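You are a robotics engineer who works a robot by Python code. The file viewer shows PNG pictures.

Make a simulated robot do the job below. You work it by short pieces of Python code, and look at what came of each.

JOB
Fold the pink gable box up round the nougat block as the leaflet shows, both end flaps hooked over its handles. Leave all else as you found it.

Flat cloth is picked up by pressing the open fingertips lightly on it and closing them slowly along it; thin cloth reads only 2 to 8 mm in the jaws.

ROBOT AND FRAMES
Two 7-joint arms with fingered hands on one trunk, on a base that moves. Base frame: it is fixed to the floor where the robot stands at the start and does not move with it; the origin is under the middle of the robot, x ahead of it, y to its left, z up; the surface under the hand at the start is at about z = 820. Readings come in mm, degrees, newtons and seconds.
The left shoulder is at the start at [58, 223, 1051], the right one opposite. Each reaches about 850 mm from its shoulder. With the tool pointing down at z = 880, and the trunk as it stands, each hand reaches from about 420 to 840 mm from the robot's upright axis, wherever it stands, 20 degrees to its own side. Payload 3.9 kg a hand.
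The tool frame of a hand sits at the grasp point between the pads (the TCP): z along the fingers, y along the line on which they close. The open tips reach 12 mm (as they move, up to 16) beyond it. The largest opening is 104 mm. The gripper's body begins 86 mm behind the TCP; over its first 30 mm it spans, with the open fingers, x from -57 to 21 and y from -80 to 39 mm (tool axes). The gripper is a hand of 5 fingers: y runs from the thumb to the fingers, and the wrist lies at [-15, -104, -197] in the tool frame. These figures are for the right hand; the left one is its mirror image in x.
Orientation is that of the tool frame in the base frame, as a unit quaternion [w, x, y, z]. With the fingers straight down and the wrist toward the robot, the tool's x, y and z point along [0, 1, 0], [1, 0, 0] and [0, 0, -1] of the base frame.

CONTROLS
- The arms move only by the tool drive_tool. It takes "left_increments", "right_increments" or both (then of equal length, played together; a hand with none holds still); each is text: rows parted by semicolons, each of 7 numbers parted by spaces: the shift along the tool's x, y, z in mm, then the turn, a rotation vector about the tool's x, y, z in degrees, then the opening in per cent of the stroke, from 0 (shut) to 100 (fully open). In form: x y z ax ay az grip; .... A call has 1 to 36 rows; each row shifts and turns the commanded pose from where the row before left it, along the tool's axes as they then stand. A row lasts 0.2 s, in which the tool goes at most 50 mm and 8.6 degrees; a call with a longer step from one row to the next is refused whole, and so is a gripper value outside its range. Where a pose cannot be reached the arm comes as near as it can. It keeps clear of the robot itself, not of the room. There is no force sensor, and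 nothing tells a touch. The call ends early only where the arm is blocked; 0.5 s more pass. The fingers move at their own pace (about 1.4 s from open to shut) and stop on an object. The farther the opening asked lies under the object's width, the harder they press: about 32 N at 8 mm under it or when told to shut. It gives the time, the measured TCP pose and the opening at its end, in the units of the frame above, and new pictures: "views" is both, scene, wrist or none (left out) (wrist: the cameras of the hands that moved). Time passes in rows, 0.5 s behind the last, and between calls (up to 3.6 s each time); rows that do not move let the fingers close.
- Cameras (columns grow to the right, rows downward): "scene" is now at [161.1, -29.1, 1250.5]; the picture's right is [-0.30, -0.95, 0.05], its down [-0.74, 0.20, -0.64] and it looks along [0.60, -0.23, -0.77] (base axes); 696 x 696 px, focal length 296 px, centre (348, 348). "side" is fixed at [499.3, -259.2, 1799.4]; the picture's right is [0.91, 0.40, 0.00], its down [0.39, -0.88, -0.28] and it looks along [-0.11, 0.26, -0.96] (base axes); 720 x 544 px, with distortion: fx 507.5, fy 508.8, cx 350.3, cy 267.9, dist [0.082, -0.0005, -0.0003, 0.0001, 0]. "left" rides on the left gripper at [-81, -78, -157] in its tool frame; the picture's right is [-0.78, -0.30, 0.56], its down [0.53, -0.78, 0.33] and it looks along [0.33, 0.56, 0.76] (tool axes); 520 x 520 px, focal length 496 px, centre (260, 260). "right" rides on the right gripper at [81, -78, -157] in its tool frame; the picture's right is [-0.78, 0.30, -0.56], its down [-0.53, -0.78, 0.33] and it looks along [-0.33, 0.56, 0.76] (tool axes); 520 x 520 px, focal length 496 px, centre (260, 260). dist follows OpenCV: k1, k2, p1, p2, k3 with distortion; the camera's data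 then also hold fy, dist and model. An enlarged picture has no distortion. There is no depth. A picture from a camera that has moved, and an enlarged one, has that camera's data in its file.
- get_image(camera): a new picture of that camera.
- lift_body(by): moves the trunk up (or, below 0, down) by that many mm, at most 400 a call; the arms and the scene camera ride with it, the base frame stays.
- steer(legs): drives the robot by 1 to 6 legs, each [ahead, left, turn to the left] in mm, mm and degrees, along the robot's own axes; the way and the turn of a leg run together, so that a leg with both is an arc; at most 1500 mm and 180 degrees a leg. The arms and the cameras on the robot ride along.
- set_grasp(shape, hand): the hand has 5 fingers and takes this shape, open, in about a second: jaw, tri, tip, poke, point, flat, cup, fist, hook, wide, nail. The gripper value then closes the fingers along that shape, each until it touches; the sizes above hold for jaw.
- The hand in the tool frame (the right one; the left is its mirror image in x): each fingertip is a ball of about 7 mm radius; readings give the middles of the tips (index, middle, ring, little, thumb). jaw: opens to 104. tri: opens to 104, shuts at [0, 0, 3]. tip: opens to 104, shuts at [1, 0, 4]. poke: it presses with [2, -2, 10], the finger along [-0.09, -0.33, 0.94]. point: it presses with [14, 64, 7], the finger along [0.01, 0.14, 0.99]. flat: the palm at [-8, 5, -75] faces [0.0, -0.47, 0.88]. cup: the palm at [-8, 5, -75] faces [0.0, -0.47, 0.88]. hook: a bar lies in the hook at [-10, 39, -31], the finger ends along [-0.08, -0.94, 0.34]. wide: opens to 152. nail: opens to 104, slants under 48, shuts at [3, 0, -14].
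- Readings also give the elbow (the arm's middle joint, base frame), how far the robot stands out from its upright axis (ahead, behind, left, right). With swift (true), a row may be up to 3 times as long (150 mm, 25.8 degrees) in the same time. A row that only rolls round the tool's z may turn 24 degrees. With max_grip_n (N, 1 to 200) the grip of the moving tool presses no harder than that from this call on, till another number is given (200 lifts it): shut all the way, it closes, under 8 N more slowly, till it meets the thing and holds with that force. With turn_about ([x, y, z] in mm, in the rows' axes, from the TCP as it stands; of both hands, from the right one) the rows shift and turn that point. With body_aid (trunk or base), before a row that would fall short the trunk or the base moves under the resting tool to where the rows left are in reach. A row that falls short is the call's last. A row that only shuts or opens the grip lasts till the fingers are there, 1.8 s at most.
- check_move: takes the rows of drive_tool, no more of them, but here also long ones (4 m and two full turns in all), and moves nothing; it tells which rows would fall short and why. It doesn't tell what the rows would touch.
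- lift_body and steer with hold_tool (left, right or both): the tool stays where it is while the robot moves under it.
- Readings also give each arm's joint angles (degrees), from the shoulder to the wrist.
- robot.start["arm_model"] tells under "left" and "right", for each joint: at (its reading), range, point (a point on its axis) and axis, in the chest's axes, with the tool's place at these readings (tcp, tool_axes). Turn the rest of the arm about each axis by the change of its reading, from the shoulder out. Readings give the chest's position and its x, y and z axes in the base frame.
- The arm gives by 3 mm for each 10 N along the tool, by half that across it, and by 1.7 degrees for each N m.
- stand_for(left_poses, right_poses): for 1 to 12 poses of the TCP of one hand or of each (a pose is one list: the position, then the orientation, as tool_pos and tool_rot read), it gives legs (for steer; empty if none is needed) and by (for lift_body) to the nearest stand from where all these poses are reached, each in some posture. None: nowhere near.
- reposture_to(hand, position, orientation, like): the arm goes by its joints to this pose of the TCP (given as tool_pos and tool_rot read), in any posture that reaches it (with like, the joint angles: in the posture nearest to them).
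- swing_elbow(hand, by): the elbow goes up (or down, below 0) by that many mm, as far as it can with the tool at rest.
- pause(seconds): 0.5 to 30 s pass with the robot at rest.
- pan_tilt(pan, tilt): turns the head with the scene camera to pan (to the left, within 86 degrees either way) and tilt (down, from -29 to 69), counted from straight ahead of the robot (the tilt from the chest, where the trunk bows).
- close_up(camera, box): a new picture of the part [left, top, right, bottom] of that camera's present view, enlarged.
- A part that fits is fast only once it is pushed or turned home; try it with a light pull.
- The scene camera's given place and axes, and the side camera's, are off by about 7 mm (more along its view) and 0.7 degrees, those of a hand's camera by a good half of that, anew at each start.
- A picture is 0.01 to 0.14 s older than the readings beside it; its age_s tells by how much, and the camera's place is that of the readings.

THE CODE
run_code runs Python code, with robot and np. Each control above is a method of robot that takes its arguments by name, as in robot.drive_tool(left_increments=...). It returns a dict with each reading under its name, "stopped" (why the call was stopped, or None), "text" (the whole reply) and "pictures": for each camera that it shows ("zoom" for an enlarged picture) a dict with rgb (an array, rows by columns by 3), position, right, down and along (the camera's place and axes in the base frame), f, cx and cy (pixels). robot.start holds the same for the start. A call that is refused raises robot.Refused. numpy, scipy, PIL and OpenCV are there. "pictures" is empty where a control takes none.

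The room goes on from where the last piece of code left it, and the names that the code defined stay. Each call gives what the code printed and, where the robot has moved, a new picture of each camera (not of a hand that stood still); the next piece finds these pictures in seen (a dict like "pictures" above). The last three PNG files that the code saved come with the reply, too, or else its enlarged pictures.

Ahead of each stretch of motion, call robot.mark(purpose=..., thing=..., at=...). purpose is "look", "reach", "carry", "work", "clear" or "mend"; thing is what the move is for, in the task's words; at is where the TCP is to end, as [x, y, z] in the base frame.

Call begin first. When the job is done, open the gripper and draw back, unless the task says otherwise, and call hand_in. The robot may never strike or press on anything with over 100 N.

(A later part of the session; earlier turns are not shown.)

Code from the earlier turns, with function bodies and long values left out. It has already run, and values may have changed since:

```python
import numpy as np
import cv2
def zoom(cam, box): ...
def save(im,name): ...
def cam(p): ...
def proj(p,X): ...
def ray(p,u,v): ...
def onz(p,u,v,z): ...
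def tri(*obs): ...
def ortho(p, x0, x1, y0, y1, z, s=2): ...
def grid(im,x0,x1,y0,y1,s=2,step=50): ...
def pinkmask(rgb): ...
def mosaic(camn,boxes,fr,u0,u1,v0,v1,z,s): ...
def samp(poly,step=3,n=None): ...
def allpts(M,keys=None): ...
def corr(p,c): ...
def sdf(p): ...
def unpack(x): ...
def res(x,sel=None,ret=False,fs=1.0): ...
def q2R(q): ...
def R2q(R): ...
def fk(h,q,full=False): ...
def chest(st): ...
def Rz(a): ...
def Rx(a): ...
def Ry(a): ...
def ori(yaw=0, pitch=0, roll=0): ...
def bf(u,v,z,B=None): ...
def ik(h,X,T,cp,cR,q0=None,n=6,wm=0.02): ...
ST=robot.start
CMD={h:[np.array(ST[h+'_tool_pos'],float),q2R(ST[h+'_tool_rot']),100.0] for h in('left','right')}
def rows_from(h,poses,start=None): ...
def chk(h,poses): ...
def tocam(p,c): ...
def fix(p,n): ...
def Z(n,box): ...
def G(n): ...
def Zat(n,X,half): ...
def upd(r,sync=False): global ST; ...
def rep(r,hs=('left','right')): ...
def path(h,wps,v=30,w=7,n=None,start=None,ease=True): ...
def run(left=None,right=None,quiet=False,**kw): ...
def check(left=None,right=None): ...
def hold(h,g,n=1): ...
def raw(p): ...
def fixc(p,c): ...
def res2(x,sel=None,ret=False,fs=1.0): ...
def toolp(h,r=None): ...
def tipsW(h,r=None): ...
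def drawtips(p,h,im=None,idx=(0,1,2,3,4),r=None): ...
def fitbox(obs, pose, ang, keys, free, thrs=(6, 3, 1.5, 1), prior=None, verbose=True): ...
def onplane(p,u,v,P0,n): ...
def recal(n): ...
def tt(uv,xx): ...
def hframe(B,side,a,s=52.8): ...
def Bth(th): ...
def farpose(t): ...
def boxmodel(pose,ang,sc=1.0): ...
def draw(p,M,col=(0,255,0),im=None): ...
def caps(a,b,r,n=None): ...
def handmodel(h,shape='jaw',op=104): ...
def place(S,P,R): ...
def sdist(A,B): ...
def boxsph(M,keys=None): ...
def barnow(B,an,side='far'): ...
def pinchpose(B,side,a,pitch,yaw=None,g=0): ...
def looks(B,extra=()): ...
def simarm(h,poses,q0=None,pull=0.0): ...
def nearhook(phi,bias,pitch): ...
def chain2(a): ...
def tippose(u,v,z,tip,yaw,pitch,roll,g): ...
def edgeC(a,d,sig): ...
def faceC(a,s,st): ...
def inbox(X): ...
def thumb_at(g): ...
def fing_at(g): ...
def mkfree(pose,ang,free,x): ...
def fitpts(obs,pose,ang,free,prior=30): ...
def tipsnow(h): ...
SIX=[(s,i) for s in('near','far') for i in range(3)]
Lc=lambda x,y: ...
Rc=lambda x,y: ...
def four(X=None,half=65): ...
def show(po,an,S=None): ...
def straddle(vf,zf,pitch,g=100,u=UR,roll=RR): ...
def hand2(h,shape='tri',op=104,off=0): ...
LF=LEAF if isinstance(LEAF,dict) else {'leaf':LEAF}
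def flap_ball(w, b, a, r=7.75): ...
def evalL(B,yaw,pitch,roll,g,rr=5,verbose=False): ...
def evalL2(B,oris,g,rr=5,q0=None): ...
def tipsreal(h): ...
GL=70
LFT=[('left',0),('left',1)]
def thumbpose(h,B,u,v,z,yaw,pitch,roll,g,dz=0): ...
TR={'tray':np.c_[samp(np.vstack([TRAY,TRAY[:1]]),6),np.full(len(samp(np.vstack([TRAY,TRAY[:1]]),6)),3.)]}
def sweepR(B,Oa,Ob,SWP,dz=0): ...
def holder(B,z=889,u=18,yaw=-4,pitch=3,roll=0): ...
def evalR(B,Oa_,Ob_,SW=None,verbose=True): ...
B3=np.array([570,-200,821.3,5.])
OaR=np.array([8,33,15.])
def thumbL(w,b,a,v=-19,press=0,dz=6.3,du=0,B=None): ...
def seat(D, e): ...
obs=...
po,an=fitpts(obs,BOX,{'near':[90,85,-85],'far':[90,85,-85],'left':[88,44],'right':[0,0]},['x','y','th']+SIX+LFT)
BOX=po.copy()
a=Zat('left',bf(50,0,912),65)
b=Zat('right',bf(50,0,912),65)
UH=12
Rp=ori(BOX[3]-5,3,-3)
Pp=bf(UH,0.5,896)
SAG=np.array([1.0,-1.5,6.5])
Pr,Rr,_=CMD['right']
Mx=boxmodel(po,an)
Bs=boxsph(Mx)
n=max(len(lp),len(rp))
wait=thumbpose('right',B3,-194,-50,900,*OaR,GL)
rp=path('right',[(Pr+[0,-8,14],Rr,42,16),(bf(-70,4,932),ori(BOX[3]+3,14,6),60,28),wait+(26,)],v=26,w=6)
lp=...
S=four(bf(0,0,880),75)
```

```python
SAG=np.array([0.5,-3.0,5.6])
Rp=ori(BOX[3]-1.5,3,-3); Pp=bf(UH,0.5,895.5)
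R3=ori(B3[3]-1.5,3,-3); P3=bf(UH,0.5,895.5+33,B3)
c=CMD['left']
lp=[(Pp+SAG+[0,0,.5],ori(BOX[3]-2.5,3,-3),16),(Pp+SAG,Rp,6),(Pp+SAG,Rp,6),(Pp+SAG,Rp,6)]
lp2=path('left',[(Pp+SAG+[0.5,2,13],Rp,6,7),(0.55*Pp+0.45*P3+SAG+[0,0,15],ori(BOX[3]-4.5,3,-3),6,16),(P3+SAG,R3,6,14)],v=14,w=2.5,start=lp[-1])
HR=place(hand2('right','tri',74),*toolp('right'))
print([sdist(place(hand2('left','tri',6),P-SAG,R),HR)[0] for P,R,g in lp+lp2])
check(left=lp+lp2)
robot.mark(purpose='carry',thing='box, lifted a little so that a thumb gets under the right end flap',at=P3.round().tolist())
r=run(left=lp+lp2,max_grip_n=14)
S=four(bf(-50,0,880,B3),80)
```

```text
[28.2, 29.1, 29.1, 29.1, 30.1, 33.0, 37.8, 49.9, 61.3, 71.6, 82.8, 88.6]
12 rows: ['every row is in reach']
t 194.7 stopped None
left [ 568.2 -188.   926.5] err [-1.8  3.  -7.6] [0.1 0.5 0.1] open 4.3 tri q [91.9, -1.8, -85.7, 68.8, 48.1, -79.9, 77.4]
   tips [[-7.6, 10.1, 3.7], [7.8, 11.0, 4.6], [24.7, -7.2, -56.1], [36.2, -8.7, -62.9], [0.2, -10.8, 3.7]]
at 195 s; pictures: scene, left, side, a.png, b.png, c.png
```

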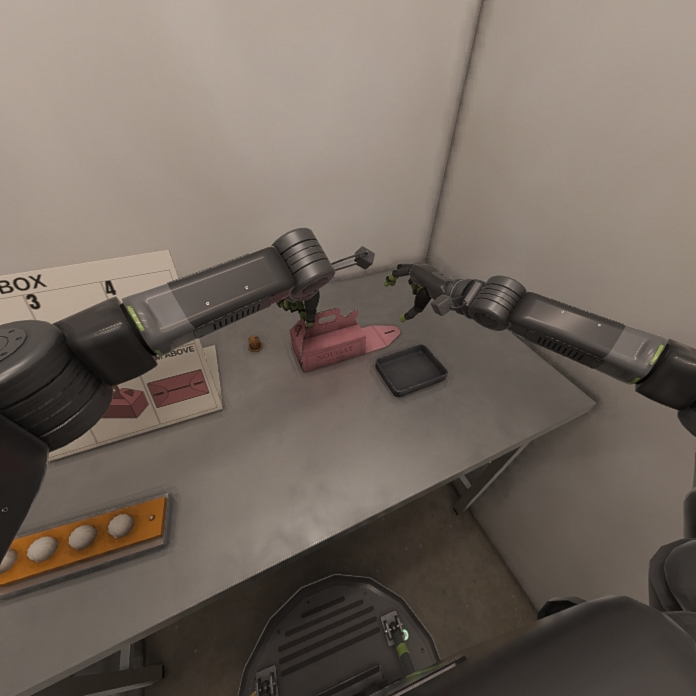

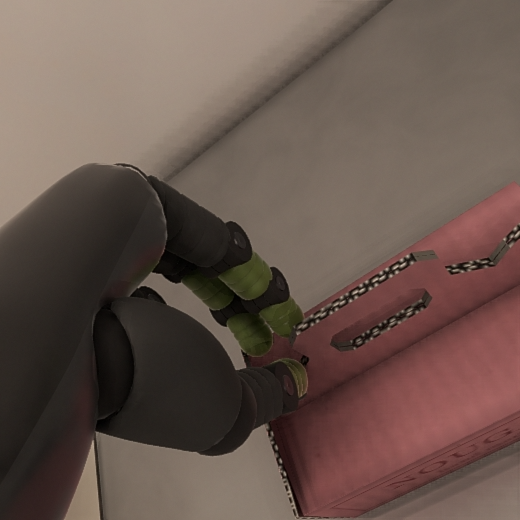

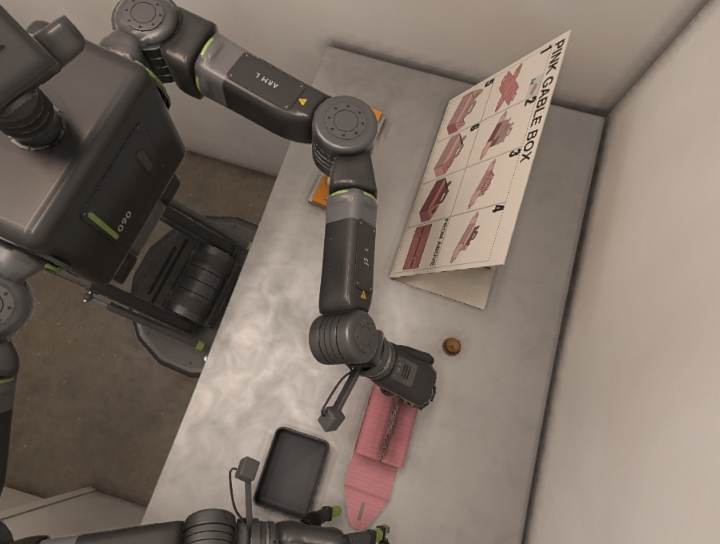

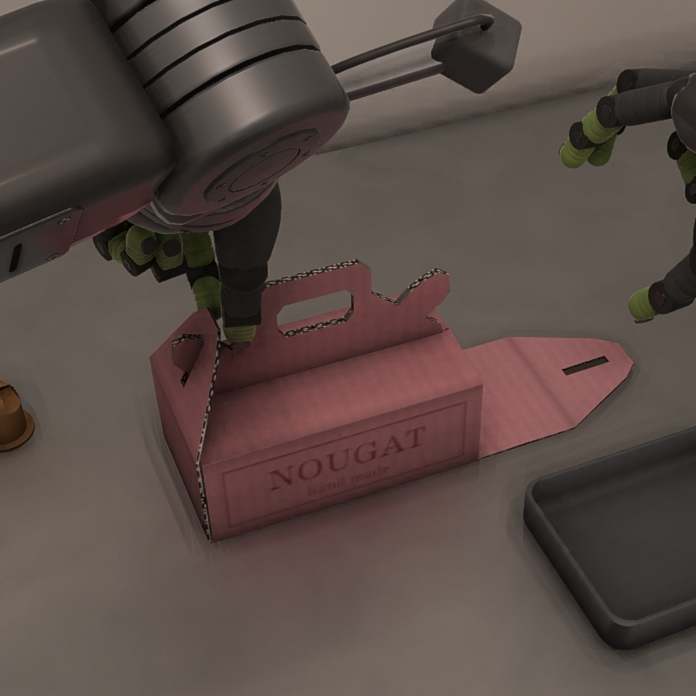

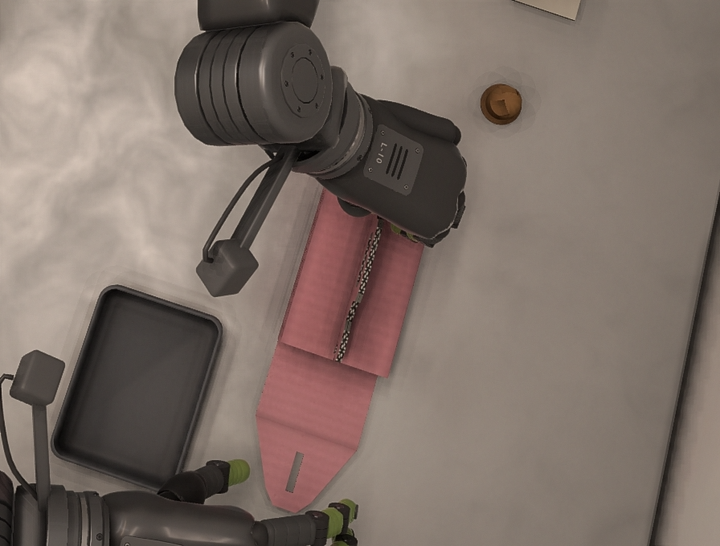

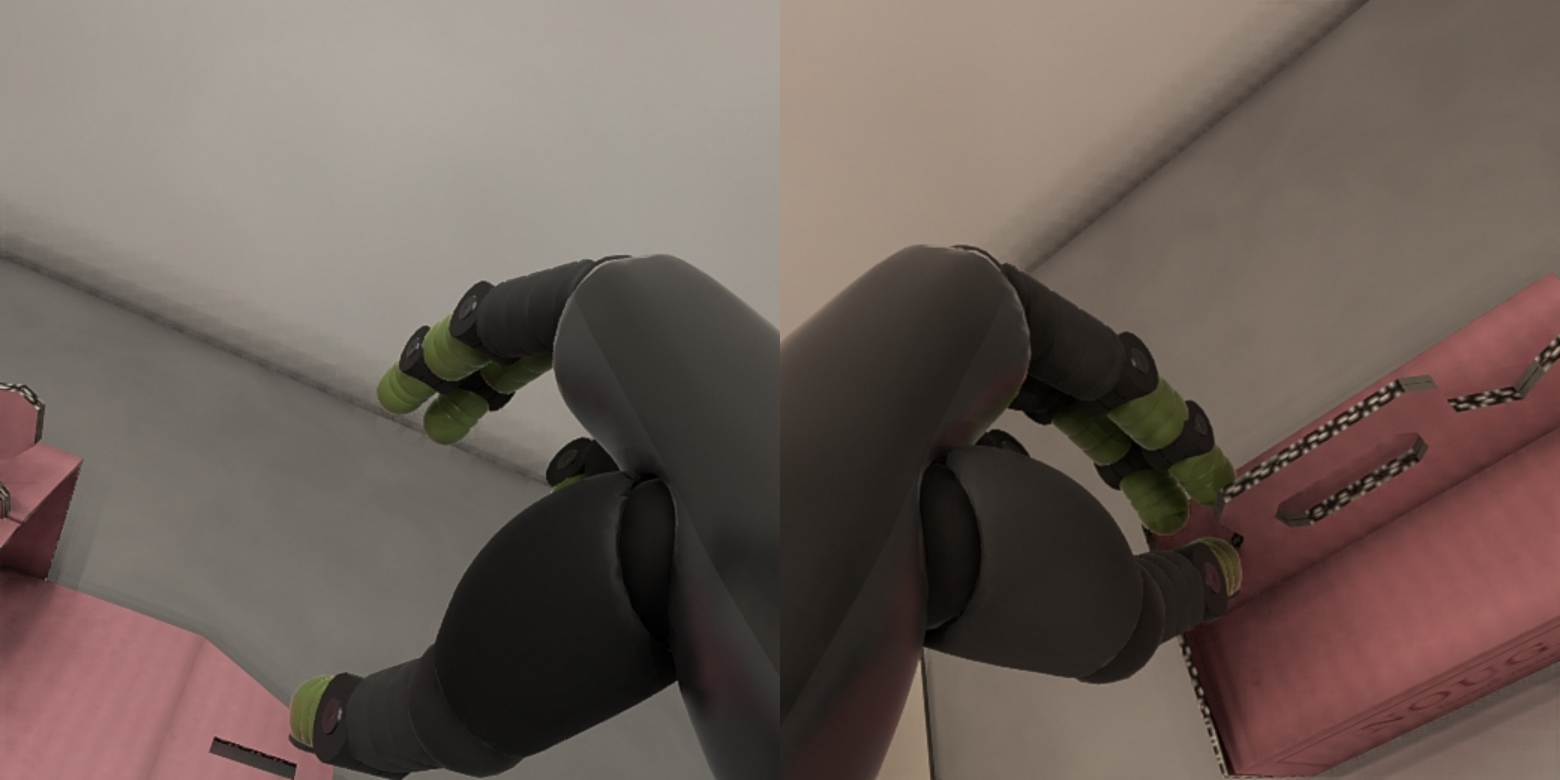

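```python
obs=[(S[0],'left_w2',0,(209,540)),(S[0],'left_w2',1,(200,458)),(S[0],'near_w2',1,(482,385)),(S[0],'near_w2',0,(479,458)),(S[0],'left_w1',1,(150,359)),
(S[1],'far_w2',1,(387,376)),(S[1],'near_w2',1,(282,342)),(S[1],'right_g',5,(257,415)),(S[1],'right_g',0,(360,447)),(S[0],'right_g',5,(578,427)),(S[0],'right_g',0,(512,337)),
(S[2],'far_w2',1,Rc(82,459)),(S[2],'right_g',0,Rc(203,636)),(S[2],'near_h',21,Rc(36,412)),
(S[3],'near_h',13,Lc(1227,504)),(S[3],'near_h',14,Lc(1405,392)),(S[3],'far_h',14,Lc(1400,378)),(S[3],'near_h',16,Lc(1456,411)),(S[3],'left_w2',0,Lc(1228,774)),
(S[0],'near_h',14,(360,267)),(S[0],'near_h',21,(450,276)),(S[0],'near_h',27,(449,329)),(S[0],'left_g',3,(218,338)),(S[0],'left_g',2,(208,307))]
po,an=fitpts(obs,[565,-225,821.3,4],an,['x','y','th']+SIX+LFT)
BOX=po.copy()
M=show(po,an,S)
print([inbox(t).round(1) for t in tipsW('left')[[0,1,4]]],inbox(toolp('left')[0]).round(1))
```

```text
resid [ 3.2  4.3  1.5  2.9  4.9  1.4  2.9  2.9  3.8  3.5  2.7  1.4  0.4  1.4
  1.7  1.6  1.4  1.7 26.8  1.7  1.9  5.2  6.9  2.8]
[ 567.3 -228.2  821.3    4.8] {'near': array([ 90.,  86., -87.]), 'far': array([  91.,   96., -102.]), 'left': array([90., 31.]), 'right': array([0., 0.])}
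near shoulder [ 75.  -41.7 876.7] base [ 75.   -1.3 880.1] hole [ 15.7  -2.3 905.5] [ 15.7  -3.1 925.8] top [ 23.6  -3.7 939.9] ear [ 66.3  -3.  921.3]
far shoulder [ 75.   40.7 876.7] base [7.500e+01 5.000e-01 8.721e+02] hole [ 15.7   2.7 897.4] [ 15.7   4.6 917.6] top [ 23.6   5.8 931.7] ear [ 66.3   4.2 913.1]
[array([ 32. ,  14.4, 923.6]), array([ 47.3,  15.6, 922. ]), array([ 40.2,  -6.4, 922.3])] [ 40.    4.3 926.5]
at 195 s; pictures: a.png, b.png, c.png
```

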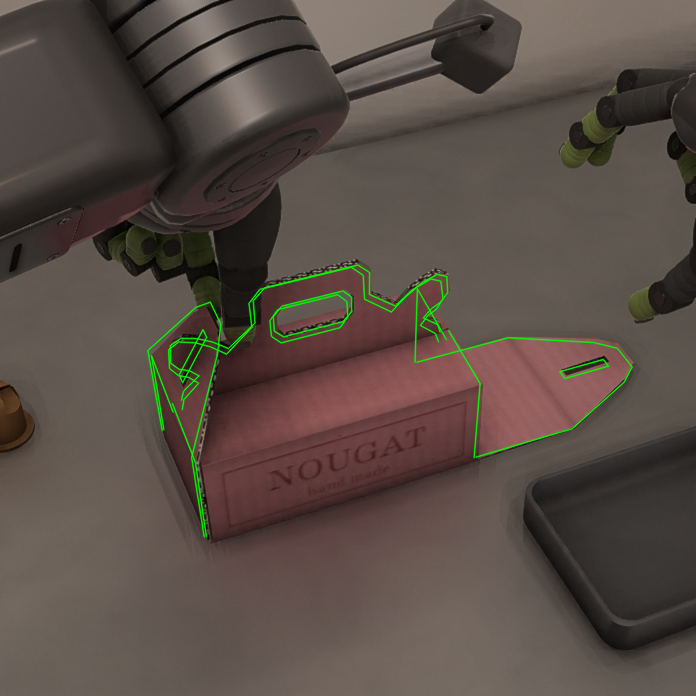

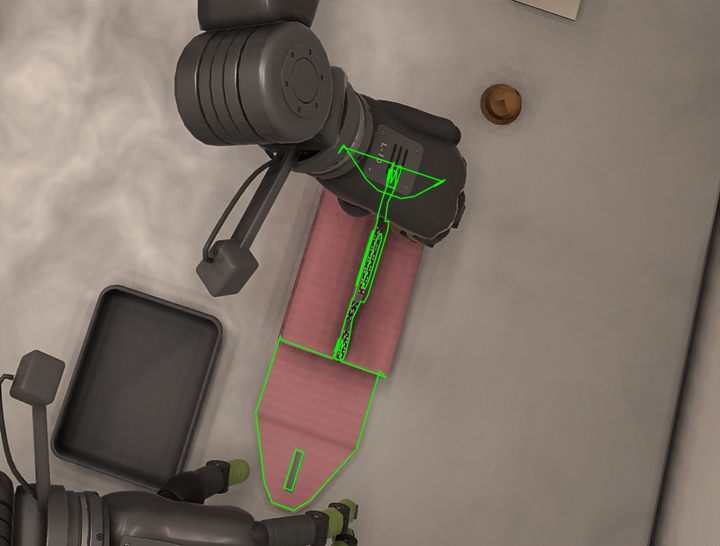

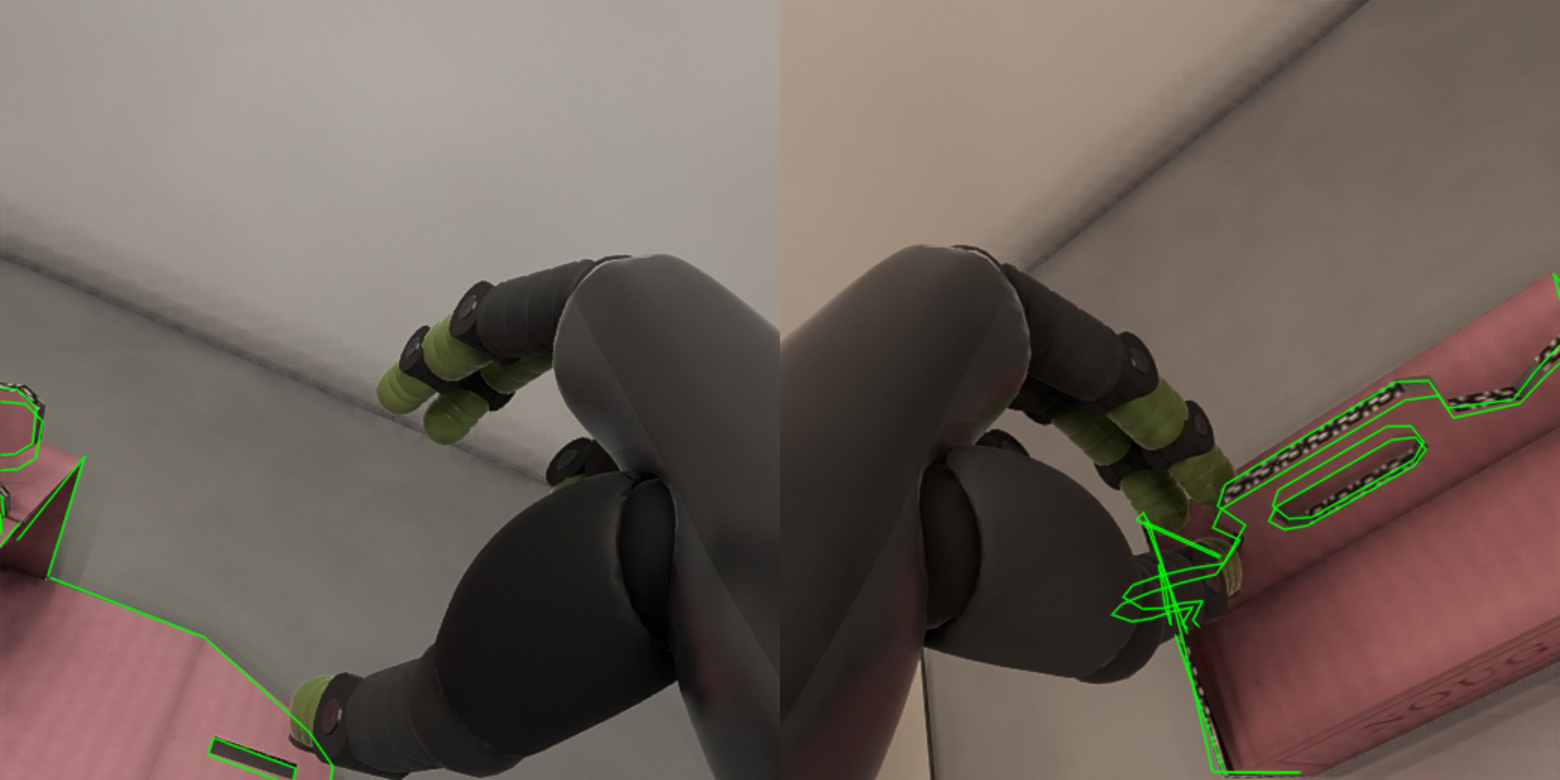

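```python
obs2=[o for i,o in enumerate(obs) if i!=18]
po,an=fitpts(obs2,[565,-225,821.3,4],{'near':[88,87,-86],'far':[88,87,-86],'left':[90,35],'right':[0,0]},['x','y','th']+SIX+LFT,prior=8)
BOX=po.copy()
M=show(po,an,S)
print([inbox(t).round(1) for t in tipsW('left')[[0,1,4]]],inbox(toolp('left')[0]).round(1))
d=Zat('scene',bf(45,0,905),30); save(np.hstack([d['rgb'],draw(d,M)]),'b.png')
```

```text
resid [2.  3.  1.9 0.4 1.2 1.4 2.  1.5 3.3 1.7 3.  1.4 0.6 2.1 1.  1.1 0.4 1.
 1.4 1.5 4.3 4.6 0.3]
[ 564.2 -229.7  821.3    6.4] {'near': array([ 91.,  85., -87.]), 'far': array([ 89.,  86., -87.]), 'left': array([89., 29.]), 'right': array([0., 0.])}
near shoulder [ 75.  -40.3 876.7] base [7.500e+01 1.000e-01 8.794e+02] hole [ 1.570e+01 -1.000e-01  9.048e+02] [ 1.570e+01 -3.000e-01  9.251e+02] top [ 2.360e+01 -4.000e-01  9.392e+02] ear [ 6.630e+01 -3.000e-01  9.206e+02]
far shoulder [ 75.   41.9 876.7] base [ 75.    1.5 880.2] hole [ 15.7   2.4 905.6] [ 15.7   3.2 925.8] top [ 23.6   3.7 939.9] ear [ 66.3   3.  921.3]
[array([ 32.7,  18.5, 923.6]), array([ 48. ,  20.2, 922. ]), array([ 41.5,  -1.9, 922.3])] [ 41.    8.7 926.5]
at 195 s; pictures: a.png, c.png, b.png
```

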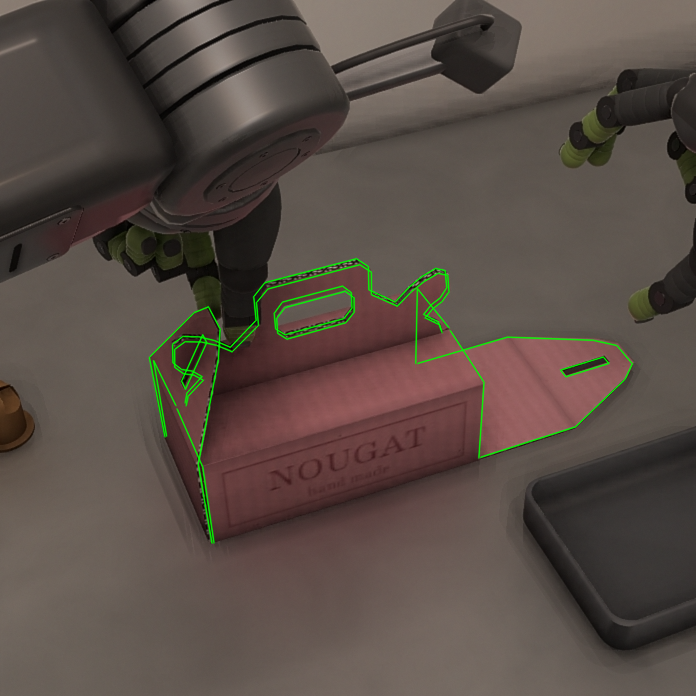

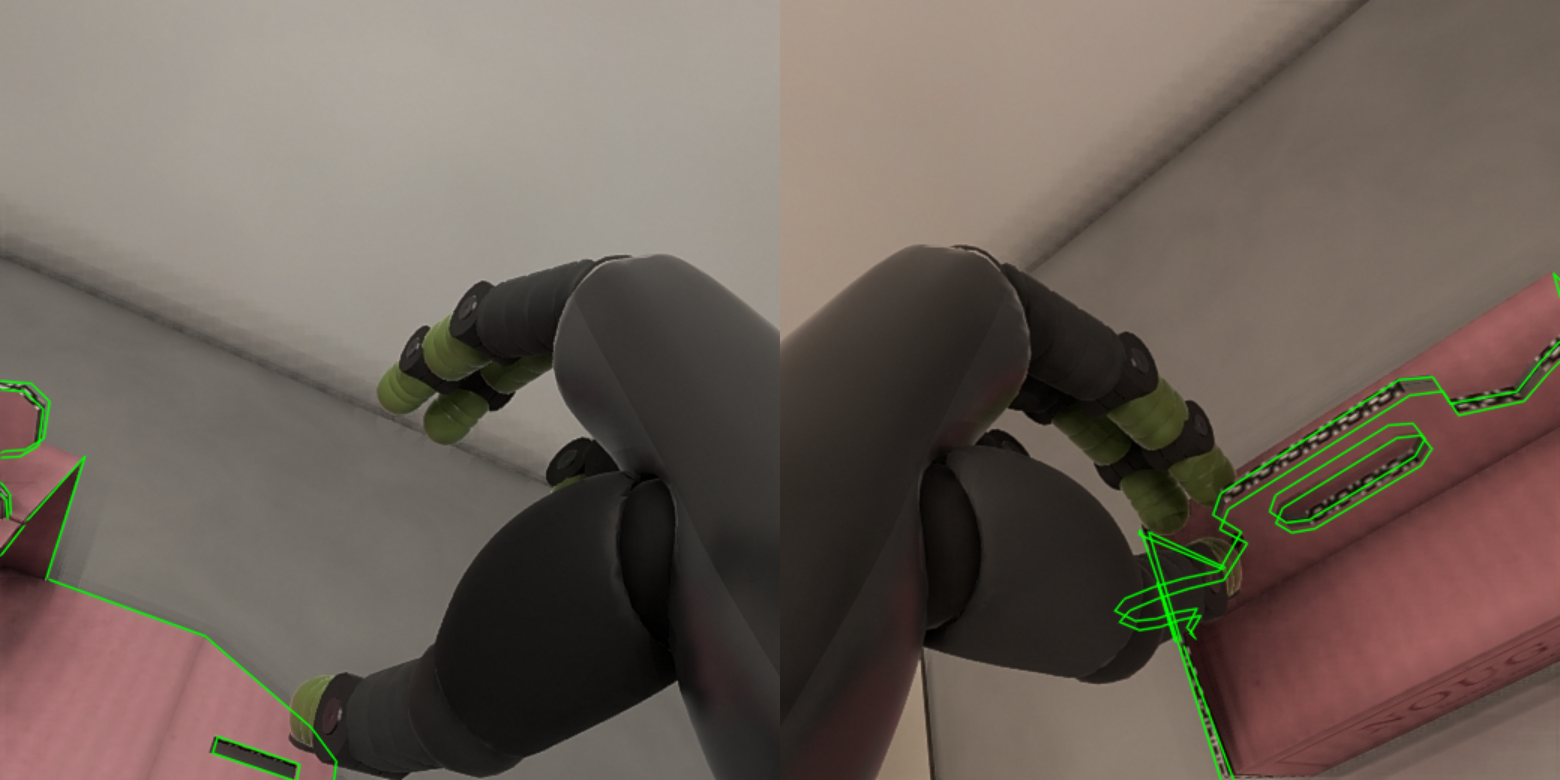

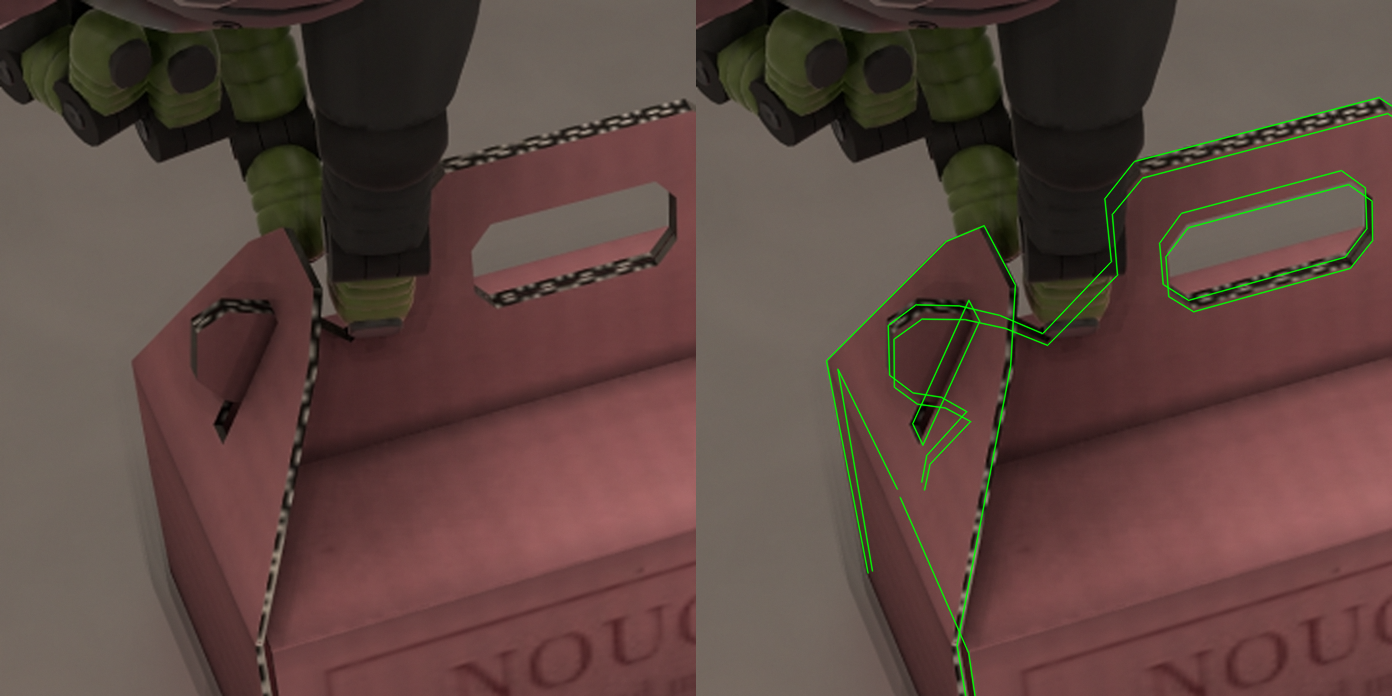

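```python
SAG=np.array([1.5,-3.0,7.2])
Rp=ori(BOX[3]-1.5,3,-3); Pp=bf(UH,1.5,895.5)
Pl,Rl,_=CMD['left']
lp=[(bf(40,6,927)+SAG,Rl,22),(bf(37,3.5,926)+SAG,Rl,32)]
lp+=path('left',[(bf(19,1.5,915)+SAG,Rp,30),(Pp+SAG+[0,0,1],Rp,24,10)],v=14,start=lp[-1])
lp+=[(Pp+SAG,Rp,10),(Pp+SAG,Rp,0),(Pp+SAG,Rp,0),(Pp+SAG,Rp,0)]
Bs=boxsph(boxmodel(po,an))
print([sdist(place(hand2('left','tri',max(g,6)*1.04),P-SAG,R),Bs)[0] for P,R,g in lp])
robot.mark(purpose='mend',thing='box handles: pinch them again, fully shut',at=Pp.round().tolist())
r=run(left=lp,max_grip_n=14)
print([inbox(t).round(1) for t in tipsW('left')[[0,1,4]]],inbox(toolp('left')[0]).round(1))
S=four(bf(-30,0,880),80)
```

```text
[2.0, 6.0, 10.4, 12.2, 11.4, 9.0, 4.6, 3.7, 3.7, 3.7, 3.7]
t 198.1 stopped None
left [ 563.7 -218.3  897.2] err [-2.1  2.3 -5.5] [ 0.2  0.6 -0.1] open 0.3 tri q [89.1, -7.7, -87.0, 62.5, 45.3, -78.6, 79.5]
   tips [[-9.1, 7.4, 4.8], [9.2, 7.8, 2.7], [25.2, -7.0, -60.5], [35.7, -7.2, -66.9], [0.2, -6.6, 3.0]]
[array([  1.9,   8.2, 893.2]), array([ 20.2,   9. , 894.4]), array([ 11.6,  -5.6, 893.9])] [1.140e+01 8.000e-01 8.972e+02]
at 198 s; pictures: scene, left, side, a.png, b.png, c.png
```

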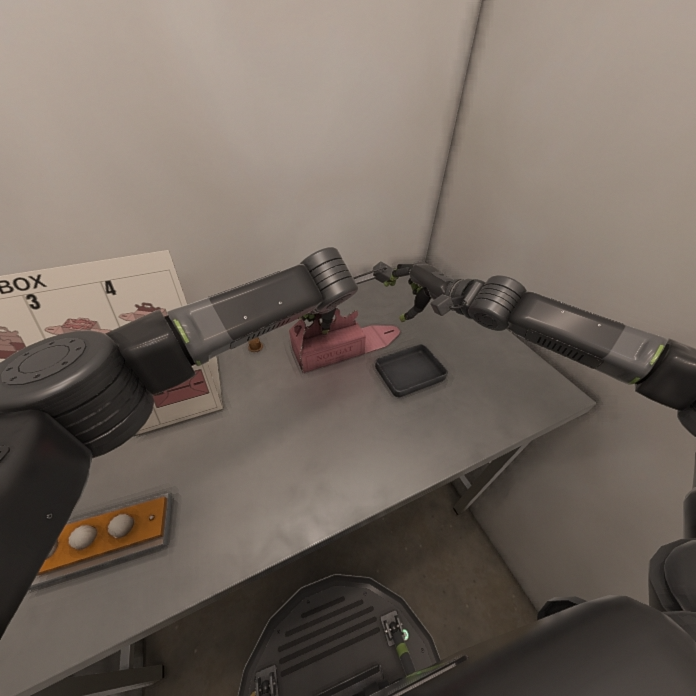

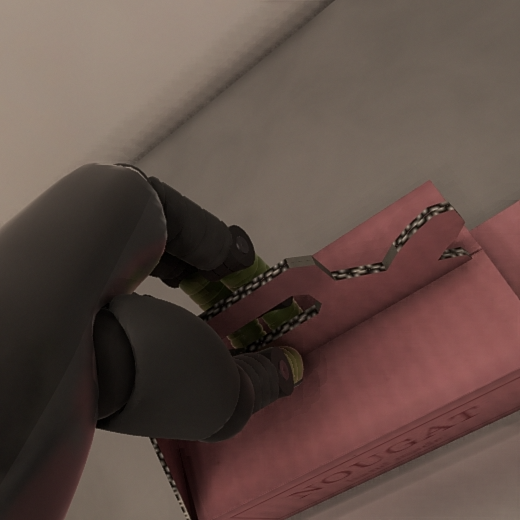

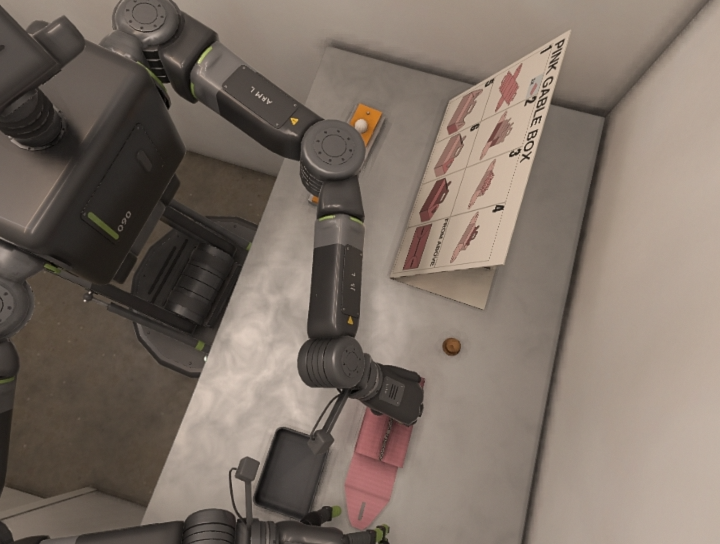

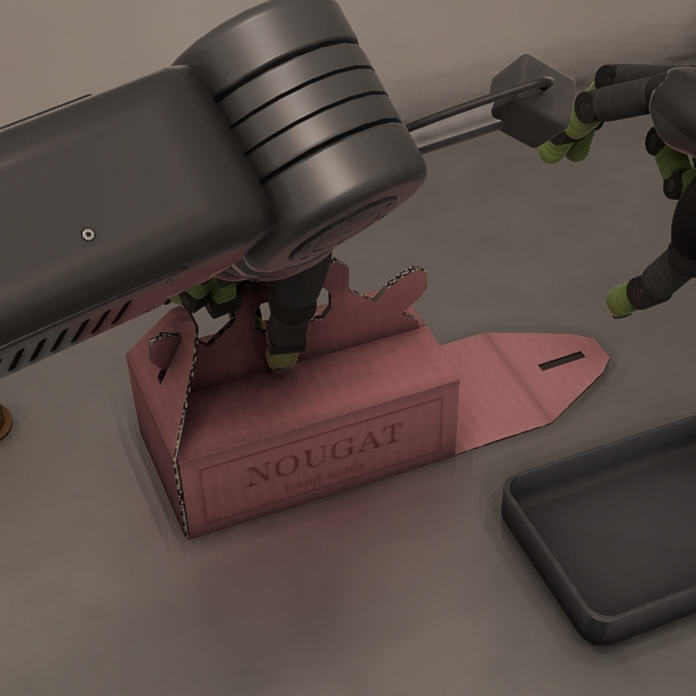

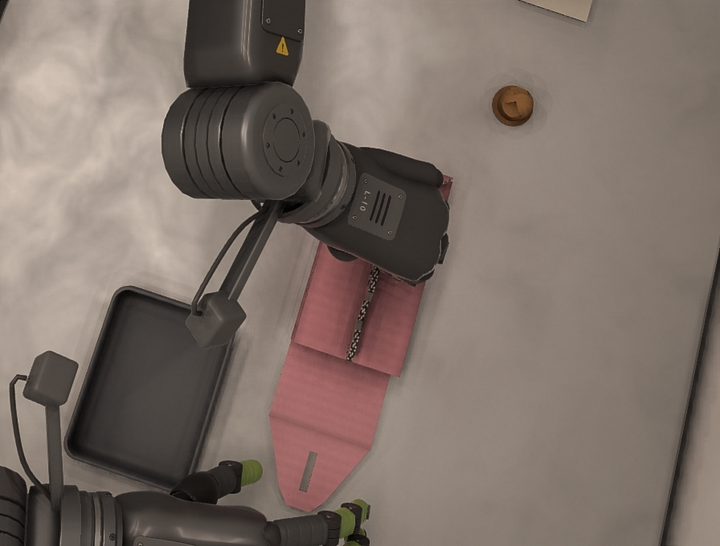

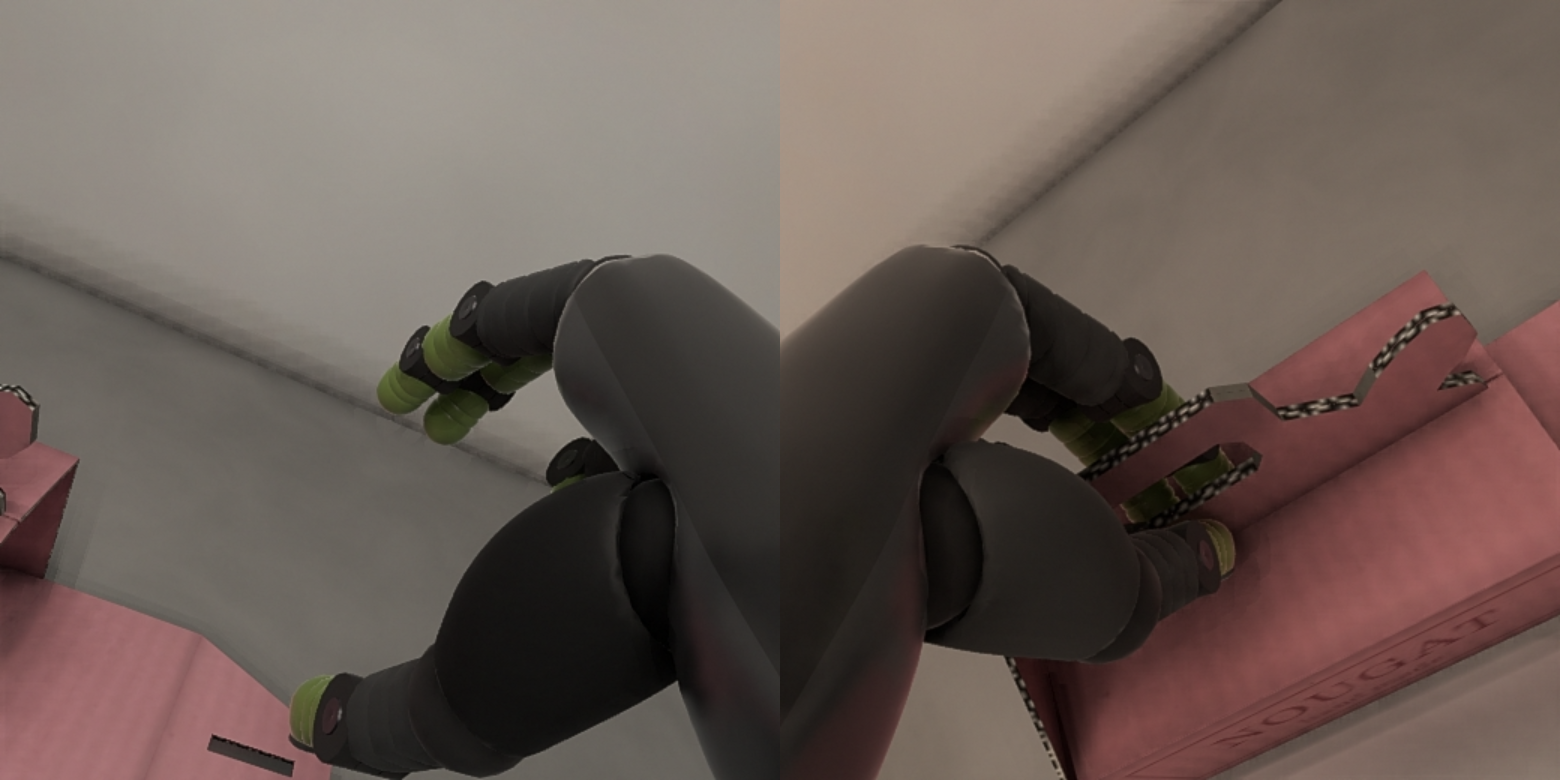

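```python
Pl,Rl,_=CMD['left']; PLset=Pl+np.array([5,20,0.])
lp=path('left',[(Pl+[0,0.5,9],Rl,0,6),(PLset+[0,0,34],Rl,0,11)],v=11)
print(len(lp))
robot.mark(purpose='carry',thing='box, lifted a little so that a thumb gets under the right end flap',at=(lp[-1][0]-SAG).round().tolist())
r=run(left=lp,max_grip_n=18)
S=four(bf(-50,0,890),80)
```

```text
6
t 199.8 stopped None
left [ 570.  -199.5  931.7] err [-0.8  1.1 -5. ] [ 0.2  0.6 -0.1] open 0.0 tri q [91.8, -4.4, -85.2, 65.8, 47.7, -80.7, 77.7]
   tips [[-9.1, 7.4, 4.8], [8.2, 7.3, 2.4], [26.1, -5.3, -65.0], [36.5, -5.9, -71.2], [0.2, -6.6, 3.0]]
at 200 s; pictures: scene, left, side, a.png, b.png, c.png
```

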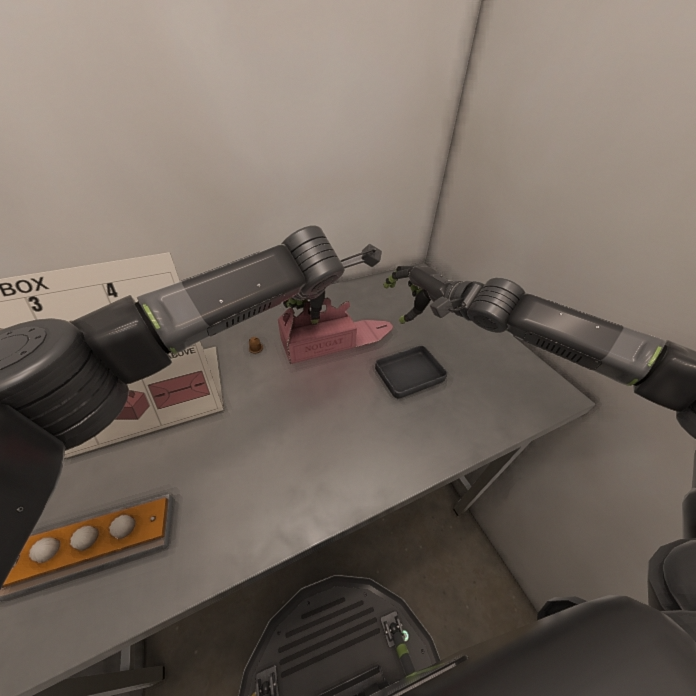

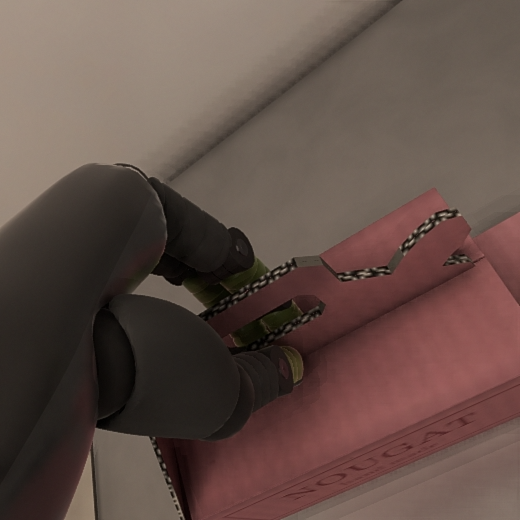

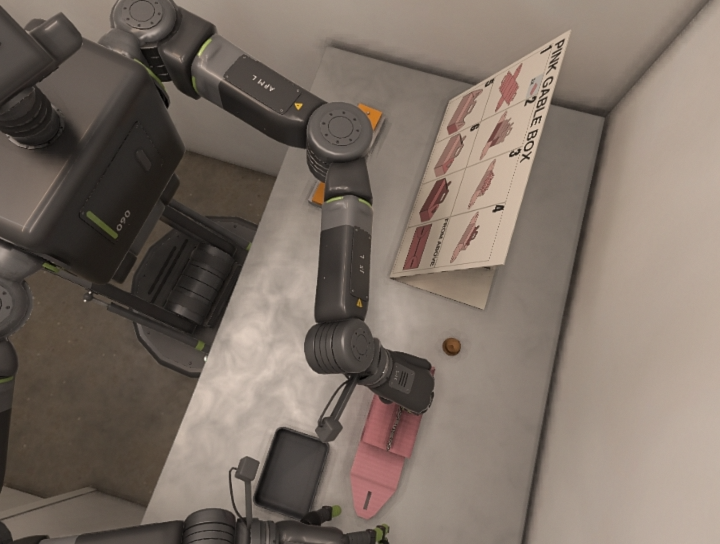

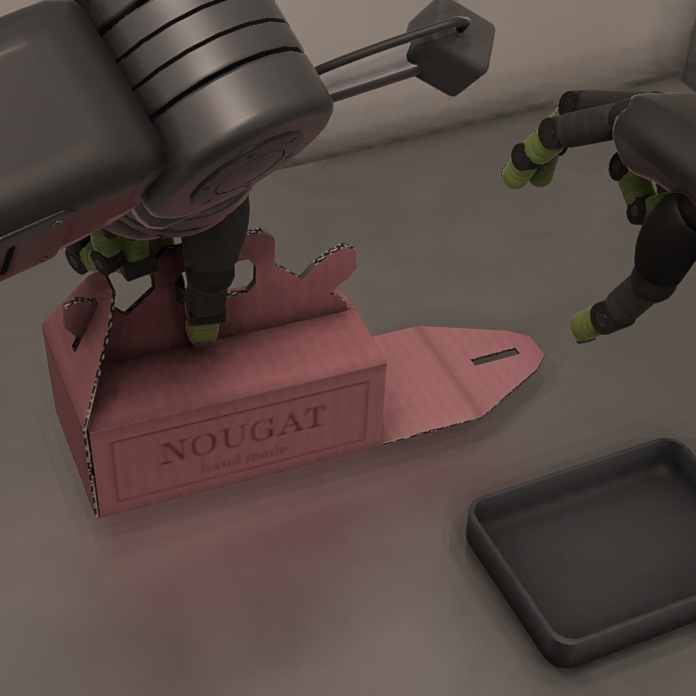

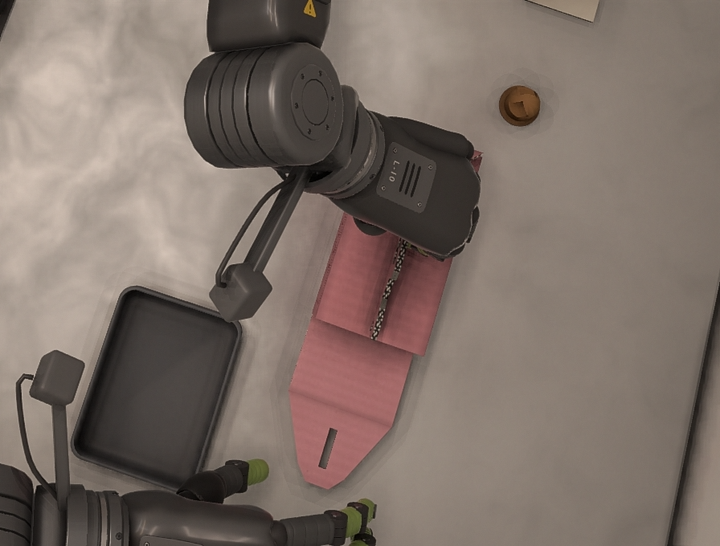

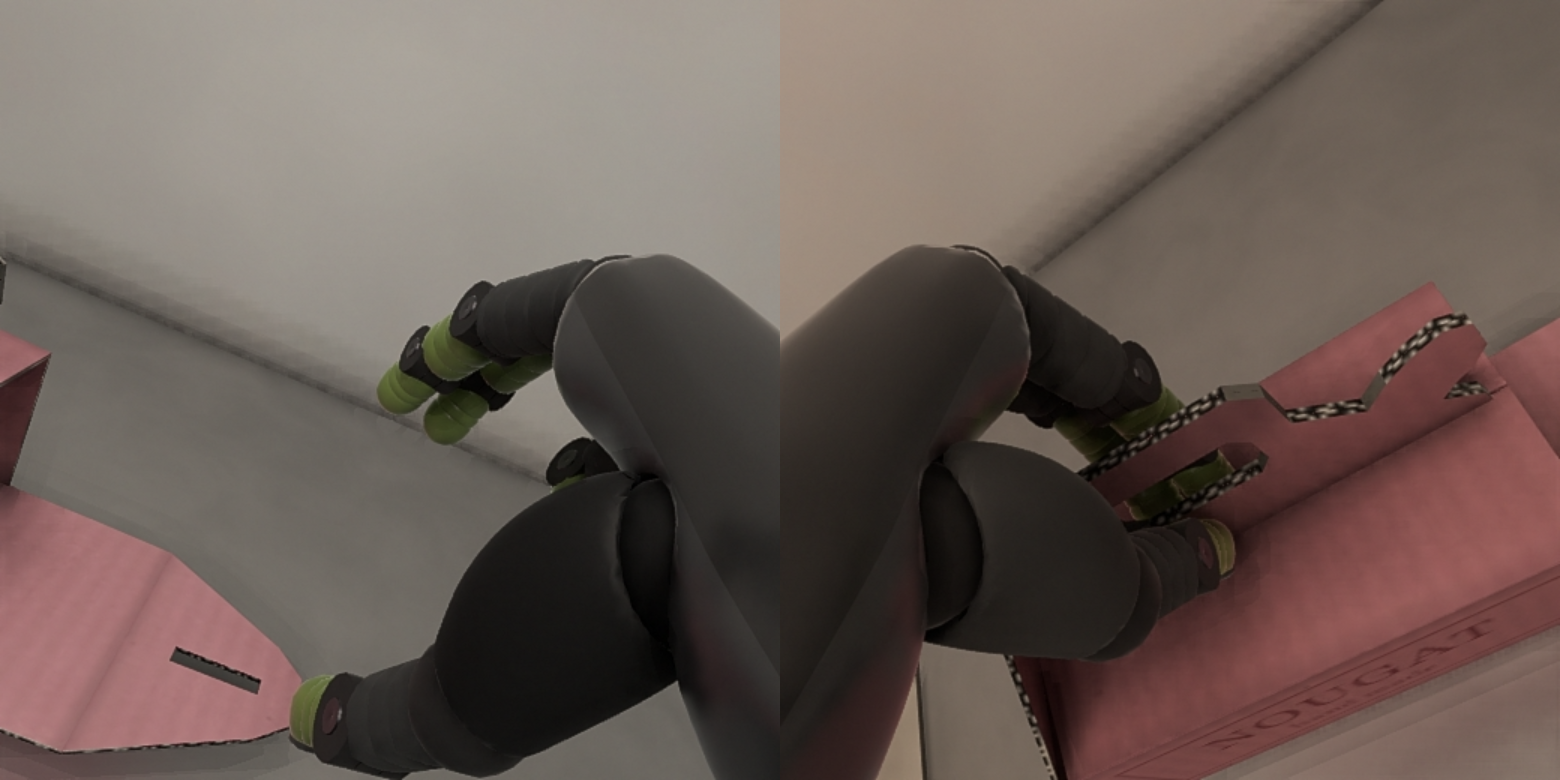

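```python
for nm,o in [('near hinge',[(S[0],482,416),(S[1],290,392),(S[2],*Rc(62,752))]),('far hinge',[(S[0],422,326),(S[1],392,427),(S[2],*Rc(169,552))]),
 ('slot in',[(S[0],472,363),(S[1],333,429),(S[2],*Rc(174,654))]),('slot out',[(S[0],518,351),(S[1],323,467),(S[2],*Rc(259,688))]),
 ('near chamfer',[(S[0],534,375),(S[1],299,468),(S[2],*Rc(237,742))]),('far roof corner',[(S[1],424,355),(S[2],*Rc(50,354)),(S[3],*Lc(1431,282))])]:
    X,e=tri(*o); X2,e2=tri(*o[1:]); print(nm,X.round(1),e,'| side+hand',X2.round(1),e2)
```

```text
near hinge [ 540.4 -344.6  848.3] [0.8, 1.3, 1.8] | side+hand [ 541.  -344.2  846.6] [1.4, 1.4]
far hinge [ 620.6 -337.4  849.4] [2.5, 1.5, 1.8] | side+hand [ 622.  -336.2  848. ] [0.9, 0.9]
slot in [ 581.5 -355.7  848.9] [0.1, 0.5, 0.6] | side+hand [ 581.6 -355.7  848.6] [0.5, 0.5]
slot out [ 584.7 -384.   847.8] [1.2, 0.7, 0.9] | side+hand [ 585.4 -383.6  846.3] [0.2, 0.2]
near chamfer [ 568.6 -388.2  842.5] [0.6, 4.0, 4.5] | side+hand [ 569.  -388.   841.9] [4.3, 4.3]
far roof corner [ 617.6 -278.9  903.9] [0.6, 0.7, 1.1] | side+hand [ 615.8 -279.6  905.4] [0.6, 0.6]
at 200 s; pictures: none, as the robot has not moved
```

```python
Bn=np.array([568.4,-207,821.3,5.4]); SAGR=np.array([-0.3,-3.0,-0.5])
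def thR(u,v,z,O,B): 
    P,R,g=thumbpose('right',B,u,v,z,*O,GL); return (P+SAGR+R@np.array([0.5,-1.5,0]),R,g)
rp=path('right',[thR(-182,-52,862,OaR,Bn),thR(-174,-45,834,OaR,Bn)+(14,),thR(-166,-30,830,OaR,Bn)+(12,),thR(-160,-17,830,OaR,Bn)+(10,)],v=24)
Pl,Rl,_=CMD['left']
lp=[(Pl,Rl,0)]*(len(rp)-1)+path('left',[(PLset+[0,0,0.8],Rl,0)],v=8)
Mx=boxsph(boxmodel(Bn+[0,0,27,0],{'near':[90,85,-85],'far':[90,85,-85],'left':[90,29],'right':[0,0]}))
HL=place(hand2('left','tri',4),*toolp('left'))
for P,R,g in rp:
    H=place(hand2('right','tri',74),P-SAGR,R); print((P-SAGR).round(),sdist(H,Mx),sdist(H,TR)[0],sdist(H,HL)[0],round(min((x[:,2]-x[:,3]).min() for x in H.values())-820,1))
check(left=lp,right=rp)
robot.mark(purpose='reach',thing='right end flap: thumb under its gable',at=rp[-1][0].round().tolist())
r=run(left=lp,right=rp)
print(inbox(tipsW('right')[4]).round(1),tipsW('right')[4].round(1),bf(-160,-17,830,Bn).round(1))
S=four(bf(-60,0,870,Bn),80)
```

```text
[ 572. -393.  914.] (40.9, 'tpad', 'right_g') 49.5 90.1 60.7
[ 570. -392.  892.] (26.9, 'tpad', 'right_g') 31.1 103.7 38.6
[ 570. -389.  875.] (20.1, 'tpad', 'right_g') 18.6 112.5 22.3
[ 574. -385.  863.] (17.6, 'tpad', 'right_g') 15.1 117.5 9.8
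[ 580. -379.  858.] (14.1, 'tpad', 'right_g') 19.8 116.2 4.6
[ 590. -373.  856.] (7.6, 'tpad', 'right_g') 30.0 110.5 2.6
[ 598. -368.  856.] (0.3, 'thumb', 'right_g') 38.5 105.1 2.6
[ 602. -366.  856.] (-3.7, 'thumb', 'right_g') 42.6 102.8 2.6
13 rows: ['every row is in reach']
t 202.9 stopped None
left [ 570.8 -198.8  898.3] err [-0.   1.8 -5.2] [ 0.2  0.6 -0.1] open 0.0 tri q [88.4, -4.6, -86.7, 65.0, 44.9, -78.3, 78.8]
   tips [[-9.1, 7.4, 4.8], [9.9, 7.7, 2.5], [26.1, -5.3, -65.0], [36.5, -5.9, -71.2], [0.2, -6.6, 3.0]]
right [ 602.3 -367.5  856.5] err [0.3 1.4 1.3] [ 0.  -0.2  0.2] open 74.7 tri q [49.8, 58.1, -56.9, 91.3, 34.4, -15.6, 51.1]
   tips [[8.2, 42.5, 4.6], [-10.1, 43.0, 3.7], [-25.1, -6.9, -54.5], [-36.5, -7.9, -62.0], [-0.5, -45.6, 2.5]]
[-139.4  -14.8  830.2] [ 565.  -369.9  830.2] [ 566.5 -367.9  830. ]
at 203 s; pictures: scene, right, left, side, a.png, b.png, c.png
```

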